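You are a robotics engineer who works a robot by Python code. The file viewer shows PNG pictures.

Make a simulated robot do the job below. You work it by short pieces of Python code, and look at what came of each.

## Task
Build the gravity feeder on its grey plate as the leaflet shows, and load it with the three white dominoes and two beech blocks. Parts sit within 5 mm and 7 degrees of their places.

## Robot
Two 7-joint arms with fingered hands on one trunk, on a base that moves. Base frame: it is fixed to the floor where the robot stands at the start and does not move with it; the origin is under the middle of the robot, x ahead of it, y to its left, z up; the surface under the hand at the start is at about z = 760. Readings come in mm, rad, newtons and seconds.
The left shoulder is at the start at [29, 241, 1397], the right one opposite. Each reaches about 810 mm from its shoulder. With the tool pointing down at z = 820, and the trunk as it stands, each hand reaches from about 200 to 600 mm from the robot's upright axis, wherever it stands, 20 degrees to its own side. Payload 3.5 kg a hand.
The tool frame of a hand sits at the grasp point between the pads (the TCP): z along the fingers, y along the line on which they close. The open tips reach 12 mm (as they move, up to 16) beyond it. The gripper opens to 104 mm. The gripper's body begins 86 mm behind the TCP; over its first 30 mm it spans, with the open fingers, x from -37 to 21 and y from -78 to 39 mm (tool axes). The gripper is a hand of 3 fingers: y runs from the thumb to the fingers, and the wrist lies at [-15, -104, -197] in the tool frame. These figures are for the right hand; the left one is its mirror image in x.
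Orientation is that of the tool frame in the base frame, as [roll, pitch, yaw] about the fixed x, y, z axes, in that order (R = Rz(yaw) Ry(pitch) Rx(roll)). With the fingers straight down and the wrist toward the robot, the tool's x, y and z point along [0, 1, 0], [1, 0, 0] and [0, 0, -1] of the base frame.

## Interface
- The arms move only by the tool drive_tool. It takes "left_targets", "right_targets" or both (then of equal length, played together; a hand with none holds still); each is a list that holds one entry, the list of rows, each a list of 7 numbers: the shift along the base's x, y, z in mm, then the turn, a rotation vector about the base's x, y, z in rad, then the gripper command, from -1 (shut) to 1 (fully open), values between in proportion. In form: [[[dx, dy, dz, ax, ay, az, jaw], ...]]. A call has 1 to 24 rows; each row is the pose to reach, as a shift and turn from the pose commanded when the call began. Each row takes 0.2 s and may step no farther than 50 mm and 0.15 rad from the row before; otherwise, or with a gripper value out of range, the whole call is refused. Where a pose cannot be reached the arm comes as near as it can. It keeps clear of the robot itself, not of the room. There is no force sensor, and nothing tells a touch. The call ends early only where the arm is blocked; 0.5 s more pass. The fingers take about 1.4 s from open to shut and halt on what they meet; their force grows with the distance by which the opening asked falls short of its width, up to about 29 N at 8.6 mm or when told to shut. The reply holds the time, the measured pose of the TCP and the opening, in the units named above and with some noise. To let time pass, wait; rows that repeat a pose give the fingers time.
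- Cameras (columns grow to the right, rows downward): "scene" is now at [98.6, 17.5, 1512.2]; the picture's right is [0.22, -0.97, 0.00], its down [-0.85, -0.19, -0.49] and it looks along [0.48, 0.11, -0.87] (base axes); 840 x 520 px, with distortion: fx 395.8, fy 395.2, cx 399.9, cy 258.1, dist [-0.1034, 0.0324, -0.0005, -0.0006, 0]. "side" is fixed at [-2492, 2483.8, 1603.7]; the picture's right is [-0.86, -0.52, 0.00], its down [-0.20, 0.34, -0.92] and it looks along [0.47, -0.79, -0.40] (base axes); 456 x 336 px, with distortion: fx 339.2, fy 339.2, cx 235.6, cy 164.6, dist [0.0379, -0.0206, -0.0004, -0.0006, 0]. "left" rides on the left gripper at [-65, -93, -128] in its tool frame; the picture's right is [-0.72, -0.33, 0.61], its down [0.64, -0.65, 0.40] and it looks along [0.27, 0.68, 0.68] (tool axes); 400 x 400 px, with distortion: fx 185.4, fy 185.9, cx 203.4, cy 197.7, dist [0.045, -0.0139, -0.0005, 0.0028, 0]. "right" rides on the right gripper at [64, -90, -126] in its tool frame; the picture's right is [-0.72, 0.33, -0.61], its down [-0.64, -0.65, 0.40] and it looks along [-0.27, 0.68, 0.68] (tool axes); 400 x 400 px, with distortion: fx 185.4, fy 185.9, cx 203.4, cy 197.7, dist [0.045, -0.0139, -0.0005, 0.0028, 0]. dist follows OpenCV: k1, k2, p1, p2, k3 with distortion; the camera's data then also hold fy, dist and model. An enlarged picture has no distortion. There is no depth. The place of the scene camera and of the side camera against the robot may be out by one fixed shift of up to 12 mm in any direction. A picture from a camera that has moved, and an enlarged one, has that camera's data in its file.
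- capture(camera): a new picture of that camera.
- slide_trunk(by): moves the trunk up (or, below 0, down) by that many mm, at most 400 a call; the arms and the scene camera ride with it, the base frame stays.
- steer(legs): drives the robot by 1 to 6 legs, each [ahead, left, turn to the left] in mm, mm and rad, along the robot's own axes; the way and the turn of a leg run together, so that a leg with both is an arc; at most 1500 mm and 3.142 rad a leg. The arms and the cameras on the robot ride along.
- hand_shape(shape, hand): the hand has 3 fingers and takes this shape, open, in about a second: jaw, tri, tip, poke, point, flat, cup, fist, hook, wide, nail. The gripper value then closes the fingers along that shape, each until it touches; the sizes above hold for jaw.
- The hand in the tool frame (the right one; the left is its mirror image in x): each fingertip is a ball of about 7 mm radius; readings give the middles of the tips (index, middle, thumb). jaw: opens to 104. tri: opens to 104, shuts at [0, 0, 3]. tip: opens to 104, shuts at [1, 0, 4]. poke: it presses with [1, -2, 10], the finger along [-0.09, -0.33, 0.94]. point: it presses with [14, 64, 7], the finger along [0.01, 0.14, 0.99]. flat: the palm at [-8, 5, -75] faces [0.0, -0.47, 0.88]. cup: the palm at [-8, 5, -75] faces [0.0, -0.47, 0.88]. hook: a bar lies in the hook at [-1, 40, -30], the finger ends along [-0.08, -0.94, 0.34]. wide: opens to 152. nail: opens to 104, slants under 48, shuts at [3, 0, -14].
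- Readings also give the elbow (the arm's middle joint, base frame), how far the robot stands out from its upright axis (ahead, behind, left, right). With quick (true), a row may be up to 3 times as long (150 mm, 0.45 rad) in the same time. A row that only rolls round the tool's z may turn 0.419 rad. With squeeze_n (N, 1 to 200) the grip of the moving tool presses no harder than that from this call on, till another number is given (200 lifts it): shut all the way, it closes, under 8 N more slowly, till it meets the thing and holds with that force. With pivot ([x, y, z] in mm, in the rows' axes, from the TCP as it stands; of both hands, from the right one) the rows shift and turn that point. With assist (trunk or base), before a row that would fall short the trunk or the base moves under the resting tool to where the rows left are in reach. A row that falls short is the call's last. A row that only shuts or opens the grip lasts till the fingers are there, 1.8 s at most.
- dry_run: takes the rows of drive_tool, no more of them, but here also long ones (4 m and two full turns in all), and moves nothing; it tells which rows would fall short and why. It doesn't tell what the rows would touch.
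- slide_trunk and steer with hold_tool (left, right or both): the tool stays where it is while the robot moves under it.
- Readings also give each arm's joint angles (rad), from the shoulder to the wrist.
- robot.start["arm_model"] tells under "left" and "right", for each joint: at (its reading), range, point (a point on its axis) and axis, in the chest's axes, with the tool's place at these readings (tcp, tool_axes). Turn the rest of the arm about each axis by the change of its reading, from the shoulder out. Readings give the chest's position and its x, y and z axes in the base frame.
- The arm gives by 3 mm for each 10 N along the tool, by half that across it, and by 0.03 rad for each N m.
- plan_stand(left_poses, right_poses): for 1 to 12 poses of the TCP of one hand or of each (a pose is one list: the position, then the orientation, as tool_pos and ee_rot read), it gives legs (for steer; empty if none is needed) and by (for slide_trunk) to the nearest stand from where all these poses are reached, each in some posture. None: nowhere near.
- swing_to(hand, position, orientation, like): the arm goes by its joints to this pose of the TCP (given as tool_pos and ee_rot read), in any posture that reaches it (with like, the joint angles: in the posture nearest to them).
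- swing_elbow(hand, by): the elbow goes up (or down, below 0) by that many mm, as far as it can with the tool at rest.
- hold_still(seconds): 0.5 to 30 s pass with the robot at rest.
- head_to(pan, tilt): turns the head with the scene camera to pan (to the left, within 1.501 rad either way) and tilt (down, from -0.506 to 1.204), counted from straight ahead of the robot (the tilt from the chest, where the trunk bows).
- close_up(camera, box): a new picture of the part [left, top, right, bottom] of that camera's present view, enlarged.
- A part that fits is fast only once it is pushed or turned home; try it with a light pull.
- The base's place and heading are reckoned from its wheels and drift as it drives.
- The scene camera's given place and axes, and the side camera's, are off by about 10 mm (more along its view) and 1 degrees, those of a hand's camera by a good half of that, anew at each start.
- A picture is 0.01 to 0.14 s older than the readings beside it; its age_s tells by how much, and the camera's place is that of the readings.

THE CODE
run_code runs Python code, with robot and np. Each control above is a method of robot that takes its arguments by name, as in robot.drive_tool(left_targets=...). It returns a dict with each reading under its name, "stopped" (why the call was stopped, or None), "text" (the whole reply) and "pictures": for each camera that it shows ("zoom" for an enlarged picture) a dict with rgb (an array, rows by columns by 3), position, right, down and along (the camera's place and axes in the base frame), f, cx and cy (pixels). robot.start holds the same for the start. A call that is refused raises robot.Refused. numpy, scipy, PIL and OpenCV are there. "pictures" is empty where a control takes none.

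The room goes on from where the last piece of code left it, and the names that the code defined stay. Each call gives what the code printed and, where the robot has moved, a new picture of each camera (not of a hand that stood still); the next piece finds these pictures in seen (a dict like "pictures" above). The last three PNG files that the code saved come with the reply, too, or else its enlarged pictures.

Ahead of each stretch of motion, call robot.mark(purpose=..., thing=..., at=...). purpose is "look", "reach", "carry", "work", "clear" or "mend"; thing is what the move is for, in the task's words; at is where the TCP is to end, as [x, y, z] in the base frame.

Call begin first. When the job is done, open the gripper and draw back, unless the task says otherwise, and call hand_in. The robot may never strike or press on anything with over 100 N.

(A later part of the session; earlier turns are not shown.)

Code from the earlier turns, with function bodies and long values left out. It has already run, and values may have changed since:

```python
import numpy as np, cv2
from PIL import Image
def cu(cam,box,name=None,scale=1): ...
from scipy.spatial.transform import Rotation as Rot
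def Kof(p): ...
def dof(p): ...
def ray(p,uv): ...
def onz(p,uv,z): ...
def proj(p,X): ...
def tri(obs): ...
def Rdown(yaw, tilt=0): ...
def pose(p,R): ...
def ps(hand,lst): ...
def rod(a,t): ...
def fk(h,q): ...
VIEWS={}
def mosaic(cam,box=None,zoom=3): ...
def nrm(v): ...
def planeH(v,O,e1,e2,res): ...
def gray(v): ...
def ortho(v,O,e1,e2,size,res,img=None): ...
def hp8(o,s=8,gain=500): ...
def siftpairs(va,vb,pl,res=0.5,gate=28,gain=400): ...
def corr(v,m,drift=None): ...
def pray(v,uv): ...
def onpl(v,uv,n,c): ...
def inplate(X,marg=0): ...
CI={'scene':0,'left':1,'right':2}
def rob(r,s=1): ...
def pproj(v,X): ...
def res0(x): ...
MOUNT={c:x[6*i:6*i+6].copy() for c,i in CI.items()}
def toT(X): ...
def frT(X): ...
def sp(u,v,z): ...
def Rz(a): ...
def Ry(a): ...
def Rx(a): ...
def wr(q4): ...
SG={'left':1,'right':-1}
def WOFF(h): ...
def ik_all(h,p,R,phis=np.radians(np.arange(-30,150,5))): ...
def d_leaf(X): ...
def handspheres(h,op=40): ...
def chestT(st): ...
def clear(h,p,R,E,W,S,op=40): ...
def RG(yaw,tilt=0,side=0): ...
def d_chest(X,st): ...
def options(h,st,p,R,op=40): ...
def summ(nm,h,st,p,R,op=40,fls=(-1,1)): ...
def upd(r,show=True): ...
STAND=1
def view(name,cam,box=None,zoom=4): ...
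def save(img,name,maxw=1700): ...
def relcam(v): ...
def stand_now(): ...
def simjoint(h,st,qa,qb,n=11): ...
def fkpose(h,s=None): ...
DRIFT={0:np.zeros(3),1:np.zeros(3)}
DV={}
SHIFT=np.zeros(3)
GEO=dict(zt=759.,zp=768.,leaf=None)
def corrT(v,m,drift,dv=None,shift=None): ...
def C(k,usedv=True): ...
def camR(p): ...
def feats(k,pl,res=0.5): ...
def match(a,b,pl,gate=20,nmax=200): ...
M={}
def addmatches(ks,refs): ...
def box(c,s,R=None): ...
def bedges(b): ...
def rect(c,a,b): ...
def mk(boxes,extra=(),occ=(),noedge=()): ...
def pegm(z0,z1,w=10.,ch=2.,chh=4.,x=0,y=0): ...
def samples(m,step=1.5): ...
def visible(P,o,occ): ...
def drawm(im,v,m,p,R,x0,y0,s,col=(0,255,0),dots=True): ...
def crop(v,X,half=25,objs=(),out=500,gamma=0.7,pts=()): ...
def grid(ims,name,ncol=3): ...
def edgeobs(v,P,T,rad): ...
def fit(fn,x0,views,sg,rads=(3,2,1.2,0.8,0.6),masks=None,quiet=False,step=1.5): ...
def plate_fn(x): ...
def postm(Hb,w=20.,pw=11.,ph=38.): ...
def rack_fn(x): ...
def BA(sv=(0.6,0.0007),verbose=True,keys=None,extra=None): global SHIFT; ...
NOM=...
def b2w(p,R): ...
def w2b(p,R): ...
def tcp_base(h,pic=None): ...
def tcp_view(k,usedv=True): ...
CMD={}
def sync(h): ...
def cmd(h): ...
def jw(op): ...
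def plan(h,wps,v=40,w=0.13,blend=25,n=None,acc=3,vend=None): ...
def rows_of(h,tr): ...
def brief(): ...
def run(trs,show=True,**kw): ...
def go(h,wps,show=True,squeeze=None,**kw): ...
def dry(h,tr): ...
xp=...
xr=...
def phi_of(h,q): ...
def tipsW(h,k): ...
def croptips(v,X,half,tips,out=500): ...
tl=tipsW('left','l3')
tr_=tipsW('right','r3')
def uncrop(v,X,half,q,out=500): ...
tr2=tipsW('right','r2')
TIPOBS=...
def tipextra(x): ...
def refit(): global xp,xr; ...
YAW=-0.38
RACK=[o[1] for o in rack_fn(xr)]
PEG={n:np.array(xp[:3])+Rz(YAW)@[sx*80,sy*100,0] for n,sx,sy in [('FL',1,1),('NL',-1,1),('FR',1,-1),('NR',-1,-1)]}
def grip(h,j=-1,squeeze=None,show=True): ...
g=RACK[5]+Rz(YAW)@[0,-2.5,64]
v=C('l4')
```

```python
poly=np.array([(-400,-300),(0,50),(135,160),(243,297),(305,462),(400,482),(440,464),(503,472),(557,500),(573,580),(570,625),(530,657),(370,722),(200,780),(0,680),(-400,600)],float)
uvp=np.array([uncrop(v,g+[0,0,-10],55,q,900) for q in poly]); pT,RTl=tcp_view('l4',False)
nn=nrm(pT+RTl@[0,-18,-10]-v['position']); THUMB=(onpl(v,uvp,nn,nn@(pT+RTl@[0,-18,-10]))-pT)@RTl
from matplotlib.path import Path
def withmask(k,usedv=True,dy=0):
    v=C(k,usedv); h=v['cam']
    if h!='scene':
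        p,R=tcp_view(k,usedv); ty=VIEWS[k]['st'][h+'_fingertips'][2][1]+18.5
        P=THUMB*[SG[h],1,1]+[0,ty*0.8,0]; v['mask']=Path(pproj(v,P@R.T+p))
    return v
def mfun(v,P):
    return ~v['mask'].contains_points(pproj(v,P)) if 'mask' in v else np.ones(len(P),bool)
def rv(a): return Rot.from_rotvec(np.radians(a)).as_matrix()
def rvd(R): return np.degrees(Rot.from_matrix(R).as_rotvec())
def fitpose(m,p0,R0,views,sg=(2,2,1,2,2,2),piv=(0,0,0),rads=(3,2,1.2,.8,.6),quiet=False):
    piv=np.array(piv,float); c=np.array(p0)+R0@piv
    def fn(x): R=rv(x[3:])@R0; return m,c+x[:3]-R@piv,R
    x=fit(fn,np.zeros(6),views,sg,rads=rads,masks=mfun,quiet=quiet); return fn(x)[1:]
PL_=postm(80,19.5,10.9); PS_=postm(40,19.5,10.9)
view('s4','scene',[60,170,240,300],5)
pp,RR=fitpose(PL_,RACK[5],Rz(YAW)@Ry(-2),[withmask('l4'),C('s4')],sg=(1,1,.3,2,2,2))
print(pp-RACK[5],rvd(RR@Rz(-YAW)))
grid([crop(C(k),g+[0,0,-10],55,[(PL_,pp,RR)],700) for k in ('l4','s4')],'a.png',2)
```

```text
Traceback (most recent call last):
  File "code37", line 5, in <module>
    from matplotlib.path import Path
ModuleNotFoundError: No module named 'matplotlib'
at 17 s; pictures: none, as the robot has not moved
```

```python
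class Path:
    def __init__(s,P): s.P=np.array(P,np.float32)
    def contains_points(s,U):
        x,y=U[:,0:1],U[:,1:2]; a=s.P[None]; b=np.roll(s.P,-1,0)[None]
        c=((a[...,1]>y)!=(b[...,1]>y))&(x<(b[...,0]-a[...,0])*(y-a[...,1])/(b[...,1]-a[...,1]+1e-9)+a[...,0]); return c.sum(1)%2==1
def withmask(k,usedv=True):
    v=C(k,usedv); h=v['cam']
    if h!='scene':
        p,R=tcp_view(k,usedv); ty=VIEWS[k]['st'][h+'_fingertips'][2][1]+18.5
        P=THUMB*[SG[h],1,1]+[0,ty*0.8,0]; v['mask']=Path(pproj(v,P@R.T+p))
    return v
def mfun(v,P):
    return ~v['mask'].contains_points(pproj(v,P)) if 'mask' in v else np.ones(len(P),bool)
def rv(a): return Rot.from_rotvec(np.radians(a)).as_matrix()
def rvd(R): return np.degrees(Rot.from_matrix(R).as_rotvec())
def fitpose(m,p0,R0,views,sg=(2,2,1,2,2,2),piv=(0,0,0),rads=(3,2,1.2,.8,.6),quiet=False):
    piv=np.array(piv,float); c=np.array(p0)+R0@piv
    def fn(x): R=rv(x[3:])@R0; return m,c+x[:3]-R@piv,R
    x=fit(fn,np.zeros(6),views,sg,rads=rads,masks=mfun,quiet=quiet); return fn(x)[1:]
PL_=postm(80,19.5,10.9); PS_=postm(40,19.5,10.9)
view('s4','scene',[60,170,240,300],5)
pp,RR=fitpose(PL_,RACK[5],Rz(YAW)@Ry(-2),[withmask('l4'),C('s4')],sg=(1,1,.3,2,2,2))
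print(pp-RACK[5],rvd(RR@Rz(-YAW)),tcp_view('l4')[0])
grid([crop(C(k),g+[0,0,-10],55,[(PL_,pp,RR)],700) for k in ('l4','s4')],'a.png',2)
```

```text
fit [-0.54 -0.54  0.25 -0.32 -0.39 -2.02] sd [0.25 0.25 0.26 0.21 0.19 0.69] inl 274 / 460
[-0.54 -0.54  0.25] [-0.37 -2.38 -2.02] [511.35 537.08 832.55]
at 17 s; pictures: a.png
```

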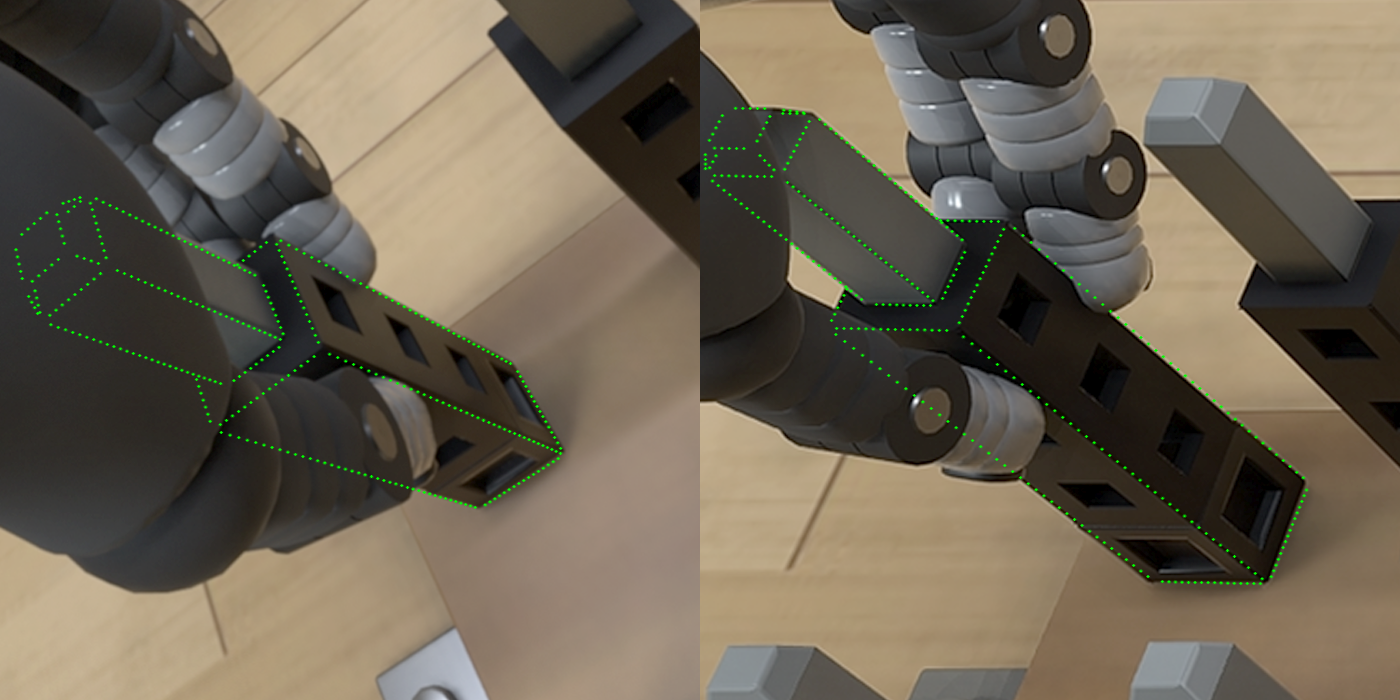

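```python
def inhand(k,p,R):
    pt,Rt=tcp_view(k); return Rt.T@(p-pt),Rt.T@R
def tcp_for(ih,p,R):
    Rt=R@ih[1].T; return np.array(p,float)-Rt@ih[0],Rt
IH=inhand('l4',pp,RR); print(IH[0],rvd(RG(0)@IH[1]))
ph,Rh=tcp_for(IH,PEG['FL']+[0,0,24],Rz(YAW))
p0,R0=cmd('left')
robot.mark(purpose='carry',thing='long post',at=w2b(ph-[0,0,24],np.eye(3))[0].tolist())
tr=plan('left',[(p0+[2,0,22],R0),([p0[0]+2,p0[1],975],R0),([ph[0],ph[1]+30,975],Rh),(ph+[0,0,25],Rh),(ph,Rh)],v=[14,40,45,40,18],blend=[5,25,50,15])
print(len(tr)); run({'left':tr})
```

```text
[ 2.45 -0.38 64.45] [-0.32 -2.33 -2.06]
17
left cmd [507.75 247.27 857.19] err [ 0.56 -0.26 -1.69] [-0.01 -0.12 -0.26] w 11.5 tips [[-7.7, 10.5, 4.2], [10.1, 13.4, 4.5], [-0.6, -17.6, 3.2]] q [ 0.77  0.44 -0.86  1.96  0.29 -1.65  0.95] elb [264. 475. 968.]
right cmd [ 450.53 -129.16  899.61] err [ 0.68 -0.32  0.29] [-0.02  0.16  0.01] w 103.7 tips [[6.4, 58.0, 2.8], [-11.6, 58.8, 3.9], [0.4, -58.9, 2.2]] q [ 0.5   0.83 -0.23  1.96  1.35 -1.46 -0.6 ] elb [ 177. -329. 1001.]
t 20.9 chest [  60.24  129.49 1187.1 ] stopped None
at 21 s; pictures: scene, left, side
```

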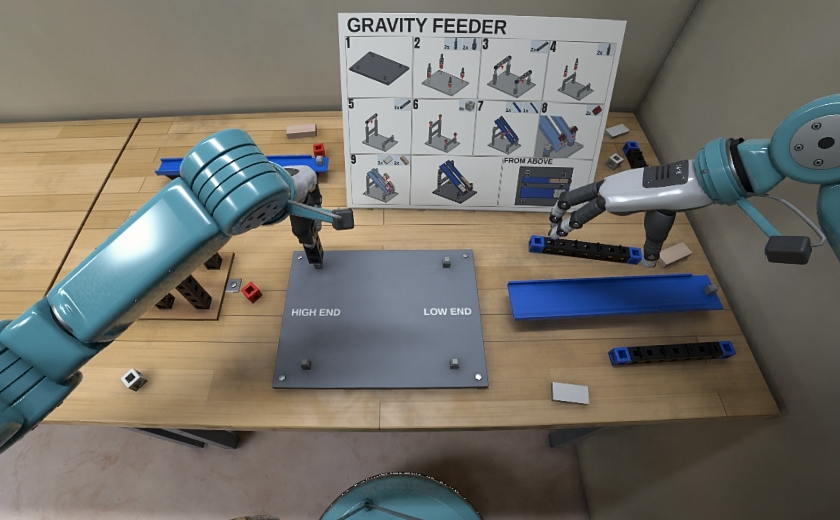

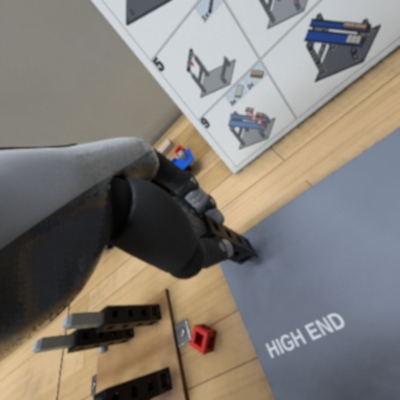

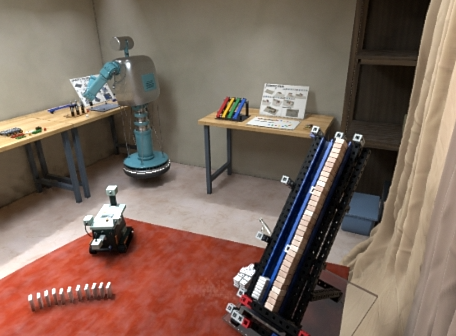

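```python
PLATE=plate_fn(xp)
STATIC=[PLATE]
def register(k,objs=None,occ=(),sg=(0.7,0.7,0.7,.05,.05,.05),quiet=False):
    DV.pop(k,None); v=withmask(k,False); c=v['position']; objs=objs or STATIC
    def fn(x):
        D=rv(x[3:]).T
        return [(m,c+D@(p-c-x[:3]),D@R) for m,p,R in objs]+[(dict(seg=[],occ=m['occ']),p,R) for m,p,R in occ]
    x=fit(fn,np.zeros(6),[v],sg,rads=(2,1.2,.8,.6),masks=mfun,quiet=True); DV[k]=np.r_[x[:3],np.radians(x[3:])]
    if not quiet: print('reg',k,x)
def boxfor(cam,pts,marg=6):
    pic=robot.capture(camera=cam)['pictures'][cam]; vv=dict(pic); vv['cam']=cam
    w=corrT(vv,MOUNT[cam],DRIFT[STAND],None,SHIFT); w.update(dist=pic['dist'],fy=pic['fy'])
    u=np.atleast_2d(proj(w,np.array(pts))); return [int(a) for a in np.r_[u.min(0)-marg,u.max(0)+marg]]
def around(X,r,rz=None): return [np.array(X)+[a*r,b*r,c*(rz or r)] for a in(-1,1) for b in(-1,1) for c in(-1,1)]
NV=[10]
def look(pts,cams=('scene','left','right'),zooms=dict(scene=6,left=4,right=6),reg=True,occ=(),objs=None):
    NV[0]+=1; ks=[]
    for c in cams:
        k=c[0]+str(NV[0]); view(k,c,boxfor(c,pts),zooms[c]); ks.append(k)
        if reg: register(k,objs,occ)
    return ks
pt,Rt=cmd('left'); pe,Re=pt+Rt@IH[0],Rt@IH[1]
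ks=look(around(PEG['FL']+[0,0,45],45,55),occ=[(PL_,pe,Re)])
pp,RR=fitpose(PL_,pe,Re,[withmask(k) for k in ks],sg=(3,3,2,4,4,6),rads=(4,3,2,1.2,.8,.6))
print(pp-PEG['FL'],rvd(RR@Rz(-YAW)))
grid([crop(C(k),PEG['FL']+[0,0,55],60,[(PL_,pp,RR),PLATE],560) for k in ks],'a.png',3)
```

```text
reg s11 [ 0.09 -0.    0.06 -0.   -0.01  0.  ]
reg l11 [ 0.49  0.12  0.19  0.   -0.01  0.  ]
reg r11 [-0.1  -0.01 -0.    0.    0.    0.  ]
fit [-0.82 -1.24  0.51  0.17  1.55 -0.73] sd [0.16 0.15 0.16 0.15 0.13 0.46] inl 510 / 797
[-0.82 -1.24 24.51] [ 0.17  1.55 -0.73]
at 21 s; pictures: a.png
```

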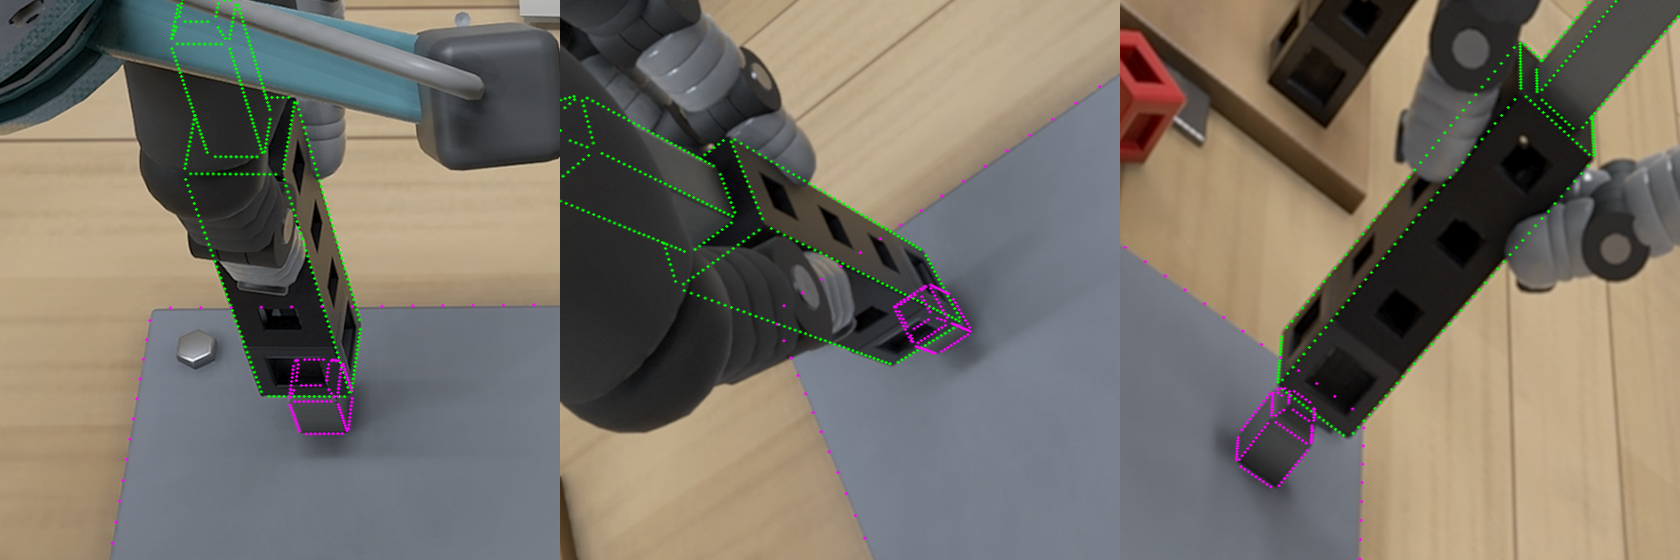

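```python
def retarget(h,pm,Rm,pt_,Rt_):
    """command that takes the held part from its measured pose to the target pose"""
    p,R=cmd(h); D=Rt_@Rm.T; return np.array(pt_,float)+D@(p-pm),D@R
pc,Rc=retarget('left',pp,RR,PEG['FL'],Rz(YAW))
robot.mark(purpose='work',thing='long post onto the far high-end peg',at=w2b(pc,np.eye(3))[0].tolist())
go('left',[(pc+[0,0,21],Rc),(pc+[0,0,-4],Rc)],v=[3,7],w=0.03,blend=2,acc=2)
ks=look(around(PEG['FL']+[0,0,35],40,45),occ=[(PL_,PEG['FL'],Rz(YAW))])
pp,RR=fitpose(PL_,PEG['FL']+[0,0,1],Rz(YAW),[withmask(k) for k in ks],sg=(2,2,3,3,3,4),rads=(4,3,2,1.2,.8,.6))
print(pp-PEG['FL'],rvd(RR@Rz(-YAW)),'tcp-cmd',tcp_view(ks[1])[0]-cmd('left')[0],'inhand',inhand(ks[1],pp,RR)[0])
grid([crop(C(k),PEG['FL']+[0,0,40],50,[(PL_,pp,RR)],560) for k in ks],'a.png',3)
```

```text
left cmd [506.85 248.74 828.77] err [ 0.65 -1.72  3.33] [-0.18 -0.24  0.04] w 11.6 tips [[-7.7, 10.5, 4.2], [10.6, 12.7, 2.9], [-0.6, -17.6, 3.2]] q [ 0.72  0.45 -0.89  1.94  0.21 -1.57  0.98] elb [248. 480. 957.]
right cmd [ 450.53 -129.16  899.61] err [ 0.17 -0.36  0.39] [-0.01  0.03  0.01] w 103.7 tips [[6.4, 58.0, 2.8], [-11.6, 58.8, 3.9], [0.4, -58.9, 2.2]] q [ 0.5   0.83 -0.23  1.96  1.35 -1.46 -0.6 ] elb [ 177. -329. 1001.]
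t 22.5 chest [  60.39  129.88 1187.8 ] stopped None
reg s12 [ 0.17 -0.01  0.11  0.   -0.01 -0.  ]
reg l12 [ 0.67  0.36  0.59  0.01 -0.02  0.  ]
reg r12 [-0.02  0.03  0.03  0.    0.    0.  ]
fit [-0.22 -0.29 -0.24  0.44  0.17 -0.07] sd [0.16 0.15 0.16 0.14 0.13 0.48] inl 503 / 794
[-0.22 -0.29  0.76] [ 0.44  0.17 -0.07] tcp-cmd [-0.26 -0.68  3.85] inhand [ 1.79 -1.49 63.04]
at 22 s; pictures: scene, left, side, a.png
```

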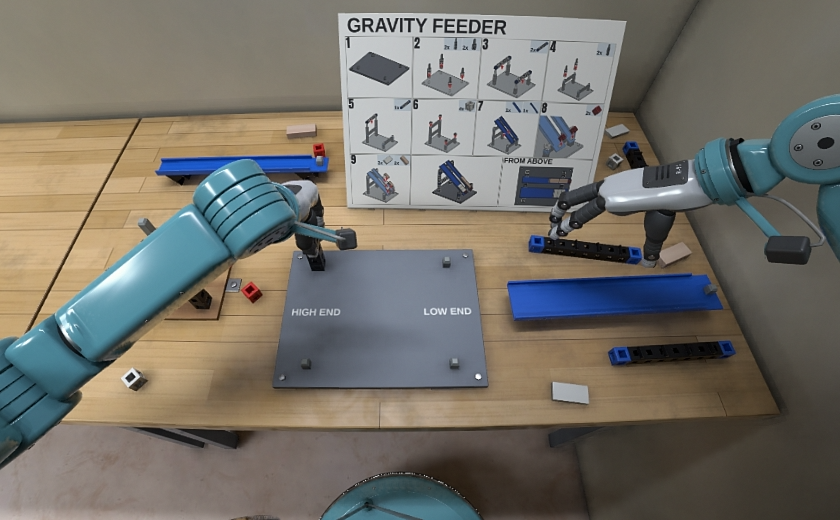

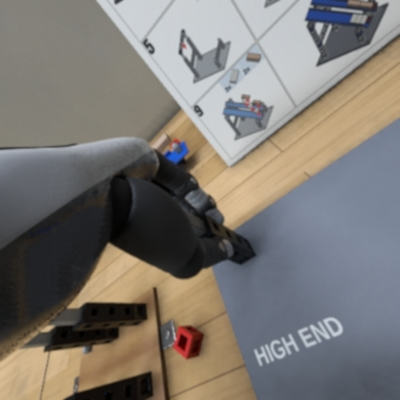

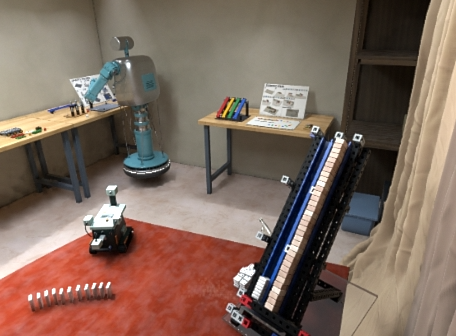

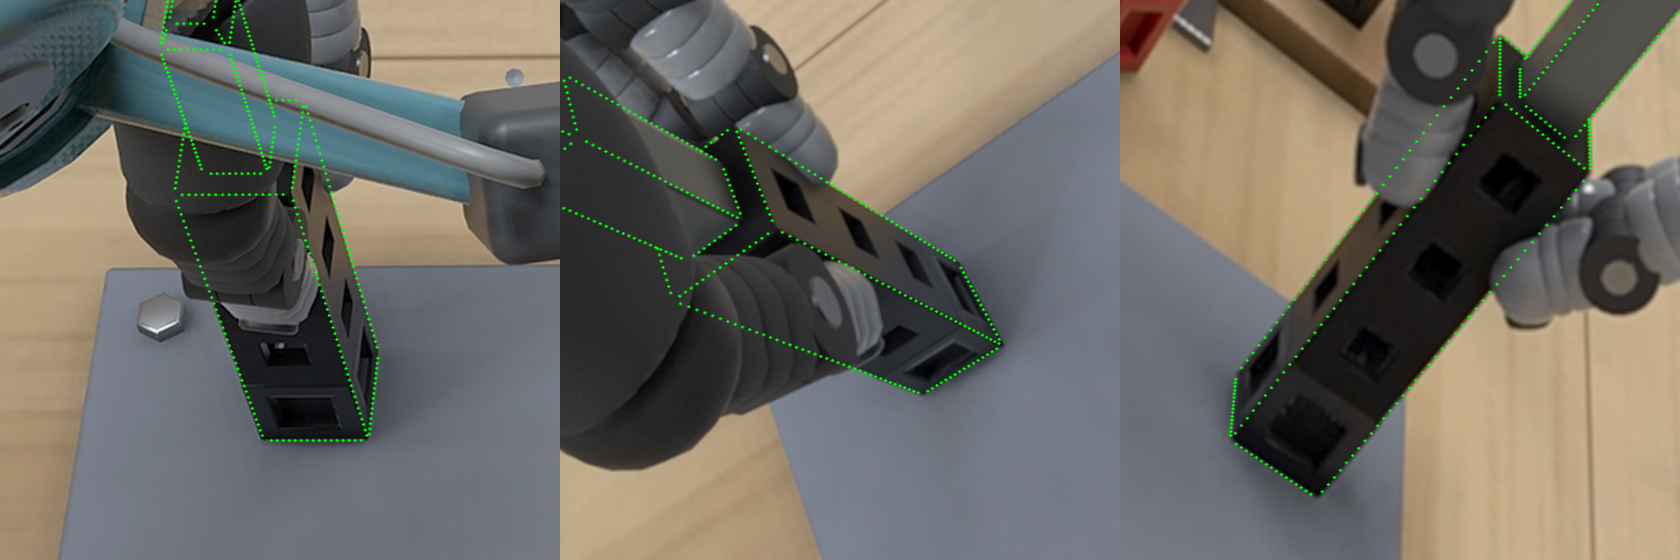

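```python
def meas(m,p,R,pts,cams=('scene','left','right'),sg=(2,2,3,3,3,4),ref=None,half=50,h='left',piv=(0,0,0),rads=(4,3,2,1.2,.8,.6),name='a.png',cen=None,extra=()):
    ks=look(pts,cams,occ=[(m,p,R)])
    pp,RR=fitpose(m,p,R,[withmask(k) for k in ks],sg=sg,rads=rads,piv=piv,quiet=False)
    ref=ref or (p,R); print('part-ref',pp-ref[0],rvd(RR@ref[1].T))
    for k in ks:
        if VIEWS[k]['cam']==h: ih=inhand(k,pp,RR); print('tcp-cmd',tcp_view(k)[0]-cmd(h)[0],'inhand',ih[0])
    grid([crop(C(k),np.mean(pts,0) if cen is None else cen,half,[(m,pp,RR)]+list(extra),560) for k in ks],name,len(ks))
    meas.ks=ks
    return pp,RR
go('left',[(pc+[0,0.3,-7.5],Rc)],v=2,acc=1)
pp,RR=meas(PL_,PEG['FL'],Rz(YAW),around(PEG['FL']+[0,0,35],40,45))
```

```text
left cmd [506.85 249.04 825.27] err [ 0.91 -2.36  6.43] [-0.24 -0.36  0.04] w 11.7 tips [[-7.7, 10.5, 4.2], [9.6, 12.8, 3.1], [-0.6, -17.6, 3.2]] q [ 0.72  0.45 -0.89  1.94  0.21 -1.56  0.98] elb [248. 480. 957.]
right cmd [ 450.53 -129.16  899.61] err [-1.02 -1.01  0.89] [-0.01  0.03  0.01] w 103.7 tips [[6.4, 58.0, 2.8], [-11.6, 58.8, 3.9], [0.4, -58.9, 2.2]] q [ 0.5   0.83 -0.23  1.96  1.35 -1.46 -0.6 ] elb [ 179. -329.  997.]
t 23.1 chest [  59.11  129.34 1186.8 ] stopped None
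reg s13 [ 0.19 -0.03  0.12 -0.   -0.01 -0.  ]
reg l13 [ 0.16 -0.35 -0.1  -0.01 -0.   -0.  ]
reg r13 [ 0.48  0.33  0.93  0.05 -0.02 -0.02]
fit [-0.06 -0.16  0.64  0.52  0.15 -0.02] sd [0.16 0.15 0.19 0.14 0.13 0.49] inl 522 / 797
part-ref [-0.06 -0.16  0.64] [ 0.52  0.15 -0.02]
tcp-cmd [ 0.18 -0.66  7.21] inhand [ 1.73 -1.96 63.02]
at 23 s; pictures: scene, side, a.png
```

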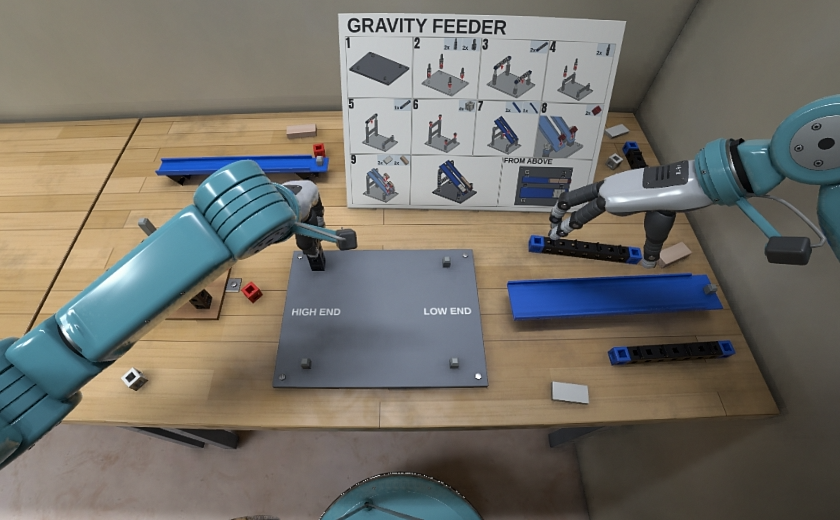

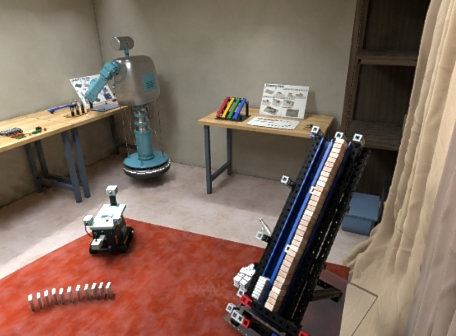

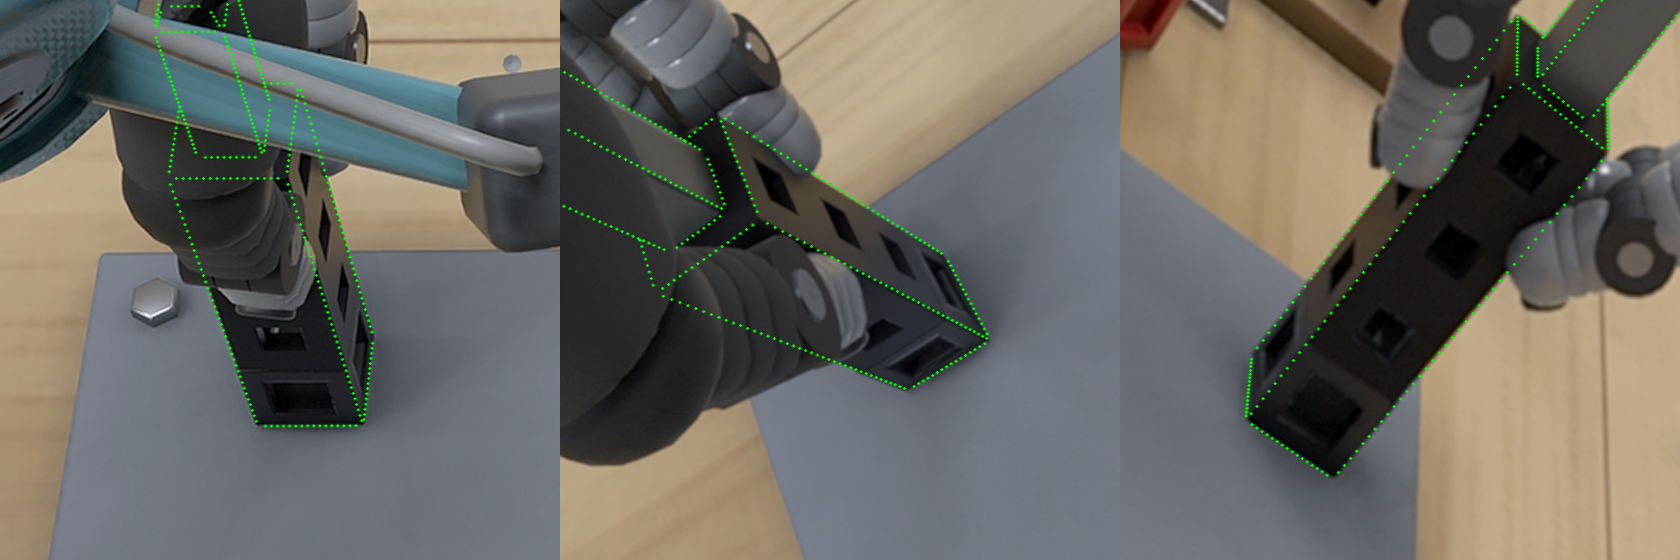

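```python
go('left',[([506.85,249.0,834.3],Rc)],v=4,acc=1)
pp,RR=meas(PL_,PEG['FL'],Rz(YAW),around(PEG['FL']+[0,0,35],40,45))
```

```text
left cmd [506.85 249.   834.3 ] err [-0.52  0.69 -0.9 ] [-0.13 -0.07  0.04] w 11.2 tips [[-7.7, 10.5, 4.2], [9.6, 12.8, 3.1], [-2.6, -17.3, 3.5]] q [ 0.72  0.45 -0.88  1.95  0.22 -1.58  0.97] elb [245. 481. 958.]
right cmd [ 450.53 -129.16  899.61] err [-0.81 -0.13  1.19] [-0.06  0.06  0.01] w 103.7 tips [[6.4, 58.0, 2.8], [-11.6, 58.8, 3.9], [0.4, -58.9, 2.2]] q [ 0.5   0.83 -0.23  1.96  1.35 -1.46 -0.59] elb [ 177. -328.  999.]
t 24.1 chest [  60.78  129.73 1187.3 ] stopped None
reg s14 [ 0.14 -0.02  0.09 -0.   -0.01 -0.  ]
reg l14 [-0.16  0.09 -0.05  0.    0.    0.  ]
reg r14 [-0.41  0.16  0.    0.01  0.01  0.02]
fit [ 0.2  -0.16  0.81  0.34 -0.16  2.87] sd [0.15 0.14 0.16 0.13 0.13 0.46] inl 511 / 806
part-ref [ 0.2  -0.16  0.81] [ 0.34 -0.16  2.87]
tcp-cmd [-0.22 -0.19 -0.5 ] inhand [ 0.99 -0.92 64.18]
at 24 s; pictures: scene, side, a.png
```

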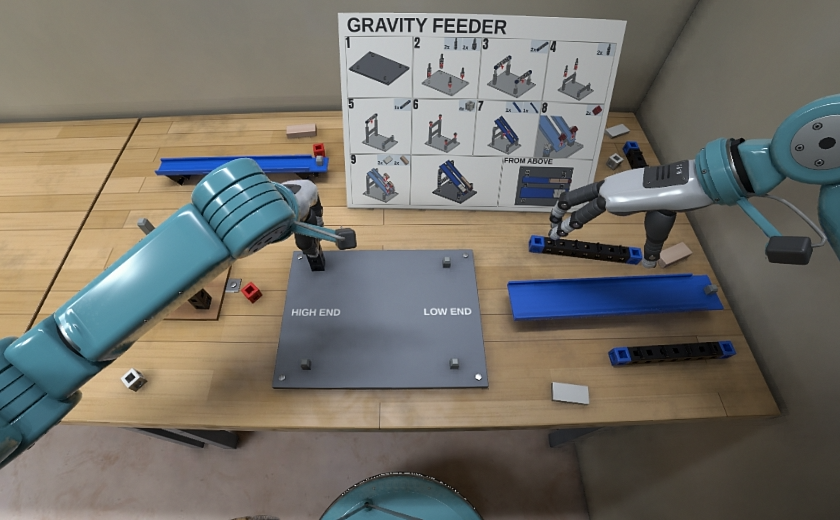

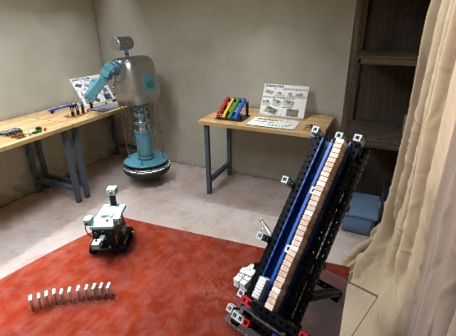

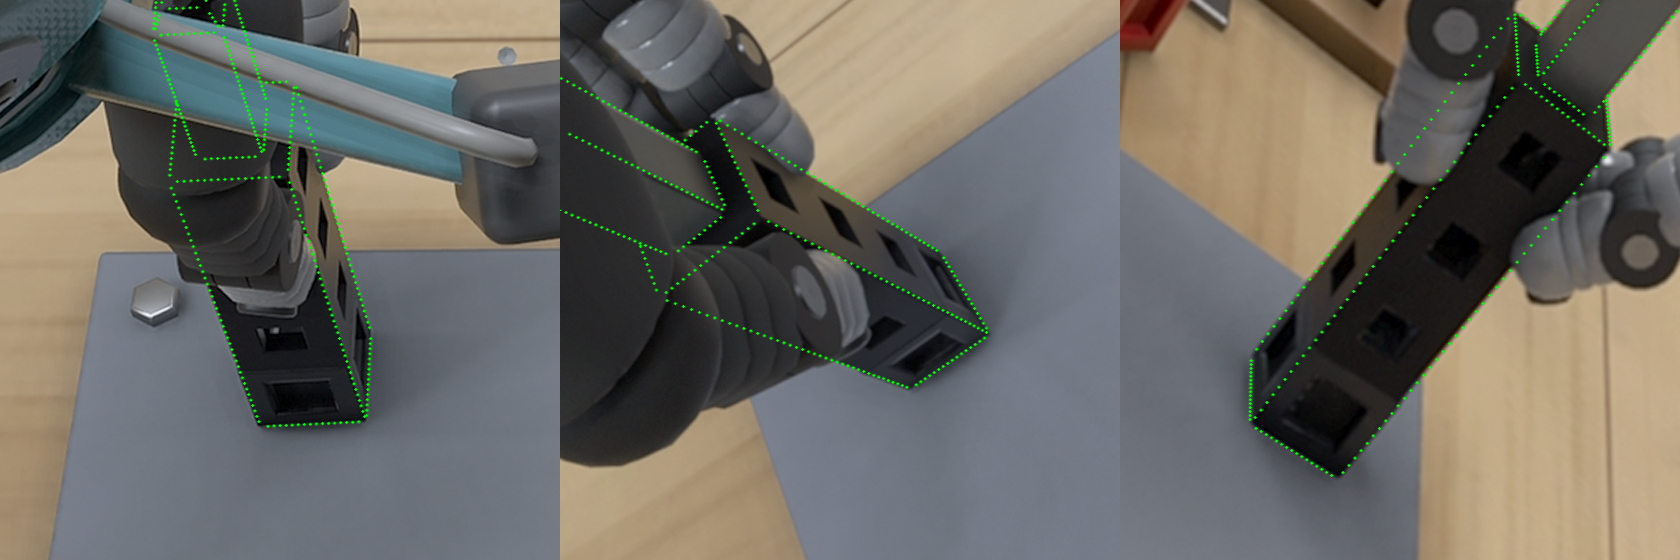

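```python
go('left',[([506.85,249.0,836.8],Rc)],v=4,acc=1)
pp,RR=meas(PL_,PEG['FL']+[0,0,1.5],Rz(YAW+2),around(PEG['FL']+[0,0,35],40,45),ref=(PEG['FL'],Rz(YAW)))
```

```text
left cmd [506.85 249.   836.8 ] err [ 1.69 -0.2  -0.1 ] [-0.13 -0.07  0.04] w 11.2 tips [[-7.7, 10.5, 4.2], [9.6, 12.8, 3.1], [-2.6, -17.3, 3.5]] q [ 0.72  0.45 -0.88  1.95  0.22 -1.58  0.97] elb [250. 479. 957.]
right cmd [ 450.53 -129.16  899.61] err [-0.81 -0.13  1.19] [-0.06  0.06  0.01] w 103.7 tips [[6.4, 58.0, 2.8], [-11.6, 58.8, 3.9], [0.4, -58.9, 2.2]] q [ 0.5   0.83 -0.23  1.96  1.35 -1.46 -0.6 ] elb [ 177. -328.  999.]
t 24.6 chest [  60.68  129.74 1187.4 ] stopped None
reg s15 [ 0.15 -0.04  0.09 -0.   -0.01 -0.  ]
reg l15 [ 0.21 -0.34 -0.06 -0.01 -0.   -0.  ]
reg r15 [-0.39  0.16  0.01  0.01  0.01  0.02]
fit [ 0.41  0.33  2.18  0.14 -0.02  0.83] sd [0.17 0.17 0.17 0.15 0.13 0.5 ] inl 454 / 807
part-ref [0.41 0.33 3.68] [ 0.14 -0.02  2.83]
tcp-cmd [-0.21  0.49  0.14] inhand [ 0.8  -0.86 64.44]
at 25 s; pictures: scene, left, side, a.png
```

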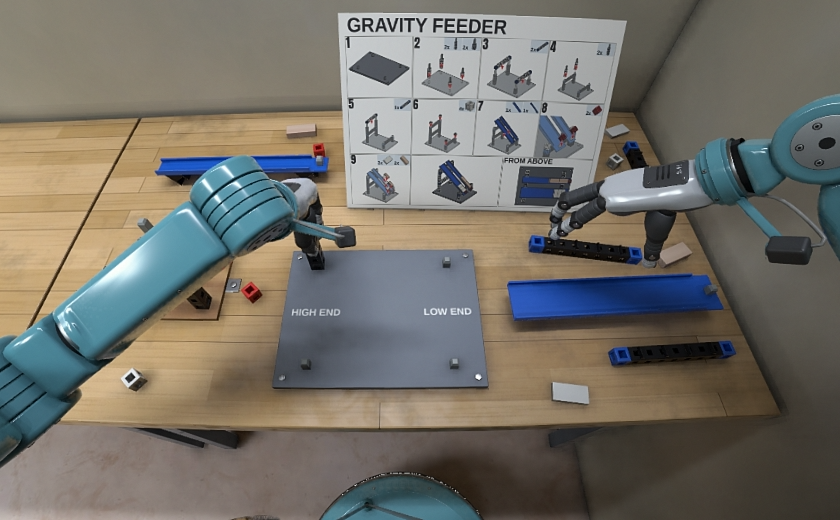

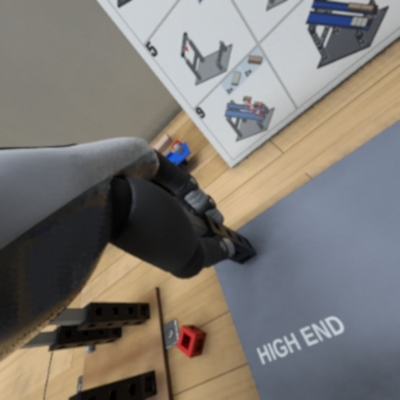

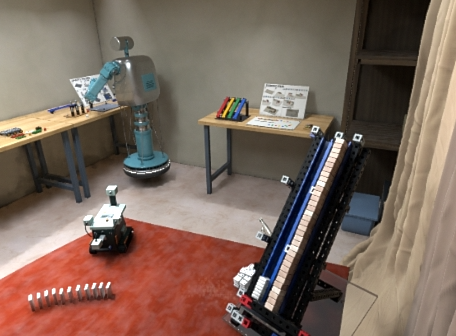

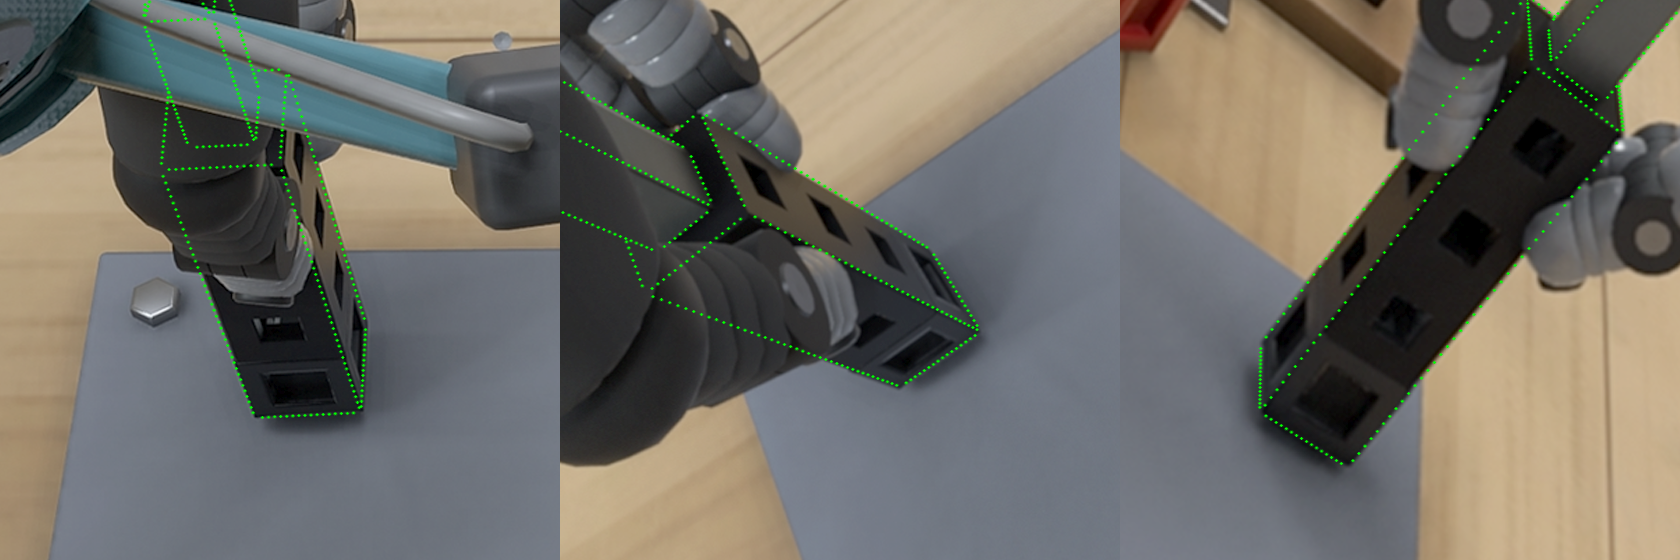

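```python
def board_fn(x):
    cx,cy,z,W,L=x; return mk([],rect((0,0,0),(W/2,0,0),(0,L/2,0)),[box((0,0,-3),(W,L,6))]),np.array([cx,cy,z]),Rz(YAW)
rk=[(dict(seg=[],occ=m['occ']),p,R) for m,p,R in rack_fn(xr)]
vs=[C(k) for k in ('s0','l0','s2','l1','r2','s3','l3','r3')]
xb=fit(lambda x:[board_fn(x)]+rk,[476,480,767.5,121,170],vs,[3,3,2,4,4],rads=(4,3,2,1.2,.8,.6))
print(xb[2]-GEO['zt'],xr[2]-GEO['zt'],xp[2]-GEO['zt'])
q=PEG['FL']
grid([crop(C(k),q+[0,0,6],17,[],500,gamma=0.5,pts=[q+Rz(YAW)@[a*10,b*10,0] for a,b in((-1,-1),(1,-1),(-1,1))]) for k in ('s13','l13','r13','s15','l15','r15')]+[crop(C(k),RACK[0]+[0,0,6],17,[],500,gamma=0.5,pts=[RACK[0]+Rz(YAW)@[a*10,b*10,0] for a,b in((-1,-1),(1,-1),(-1,1))]) for k in ('s4','l1','r3')],'a.png',3)
```

```text
fit [476.54 480.68 766.77 119.88 169.71] sd [0.09 0.12 0.15 0.14 0.16] inl 692 / 933
7.025042720694046 8.098585174968093 9.089094106369316
at 25 s; pictures: a.png
```

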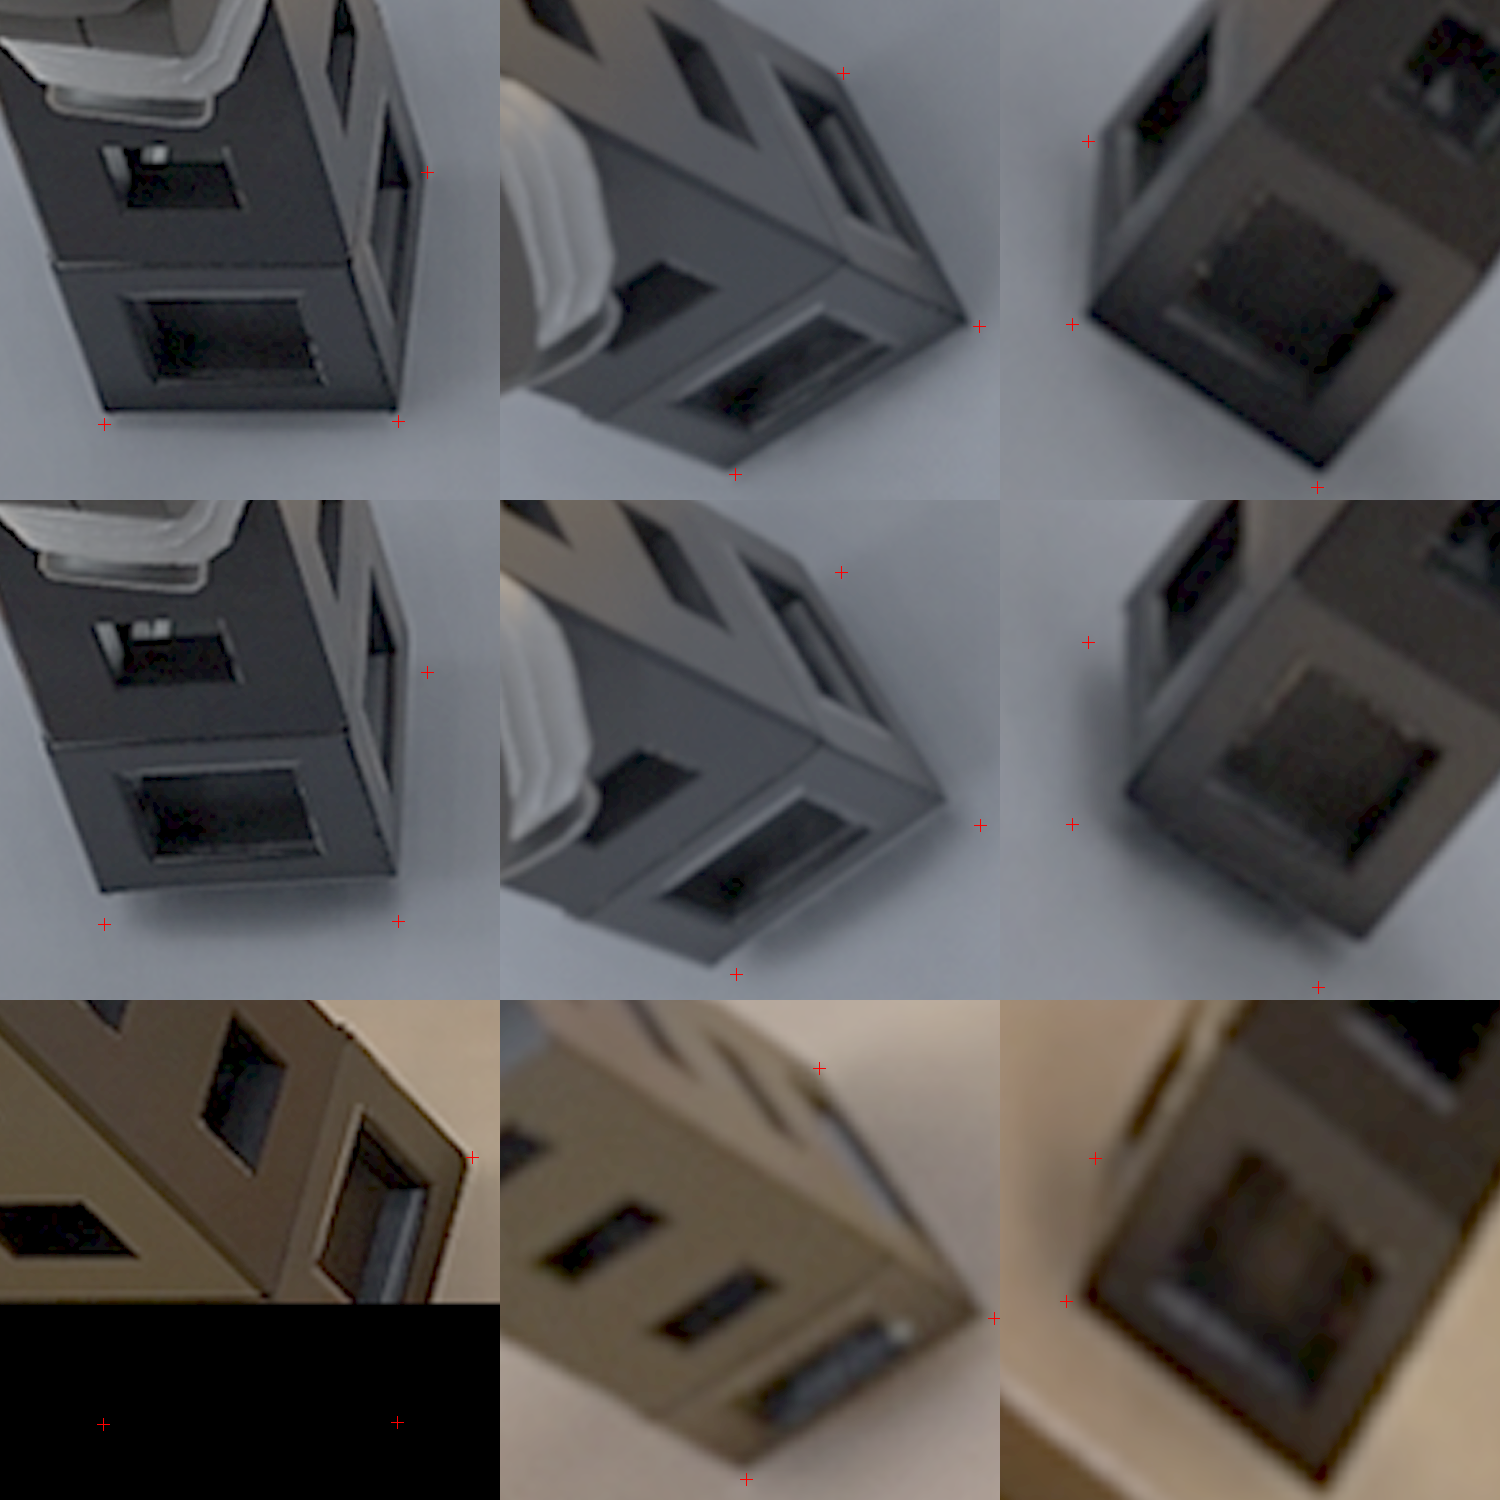

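```python
ZP=GEO['zt']+9.9
SEAT={k:np.r_[v[:2],ZP] for k,v in PEG.items()}
pc,Rc=retarget('left',pp,RR,SEAT['FL'],Rz(YAW))
robot.mark(purpose='work',thing='long post onto the far high-end peg',at=w2b(pc,np.eye(3))[0].tolist())
tr=plan('left',[(pc+[0,0,13],Rc)],v=6,w=0.03,acc=1)
tr+=[(pc+[0,0,z],Rc,-1) for z in (8,2,-4,-9,-13,-13)]
run({'left':tr})
pp,RR=meas(PL_,SEAT['FL'],Rz(YAW),around(PEG['FL']+[0,0,35],40,45))
```

```text
left cmd [506.4  248.74 820.93] err [ 2.04 -1.44 10.67] [-0.51 -0.48 -0.22] w 12.2 tips [[-6.0, 10.8, 3.4], [9.9, 11.4, 3.6], [-2.6, -17.3, 3.5]] q [ 0.71  0.46 -0.87  1.94  0.24 -1.52  0.93] elb [251. 486. 959.]
right cmd [ 450.53 -129.16  899.61] err [-1.1  -0.8   0.99] [-0.01  0.03  0.01] w 103.7 tips [[6.4, 58.0, 2.8], [-11.6, 58.8, 3.9], [0.4, -58.9, 2.2]] q [ 0.5   0.83 -0.23  1.96  1.35 -1.46 -0.6 ] elb [ 177. -329.  997.]
t 26.4 chest [  57.81  129.4  1186.6 ] stopped None
reg s16 [ 0.11  0.02  0.08  0.   -0.01 -0.  ]
reg l16 [-0.03  0.44  0.21  0.01 -0.    0.  ]
reg r16 [-0.46 -0.12 -0.55 -0.02  0.02  0.02]
fit [ 0.17 -0.23 -0.25  0.55  0.26  2.56] sd [0.16 0.16 0.17 0.15 0.13 0.47] inl 455 / 804
part-ref [ 0.17 -0.23 -0.25] [0.55 0.26 2.56]
tcp-cmd [ 0.73 -1.42 11.5 ] inhand [ 2.88 -2.01 63.03]
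at 26 s; pictures: scene, left, side, a.png
```

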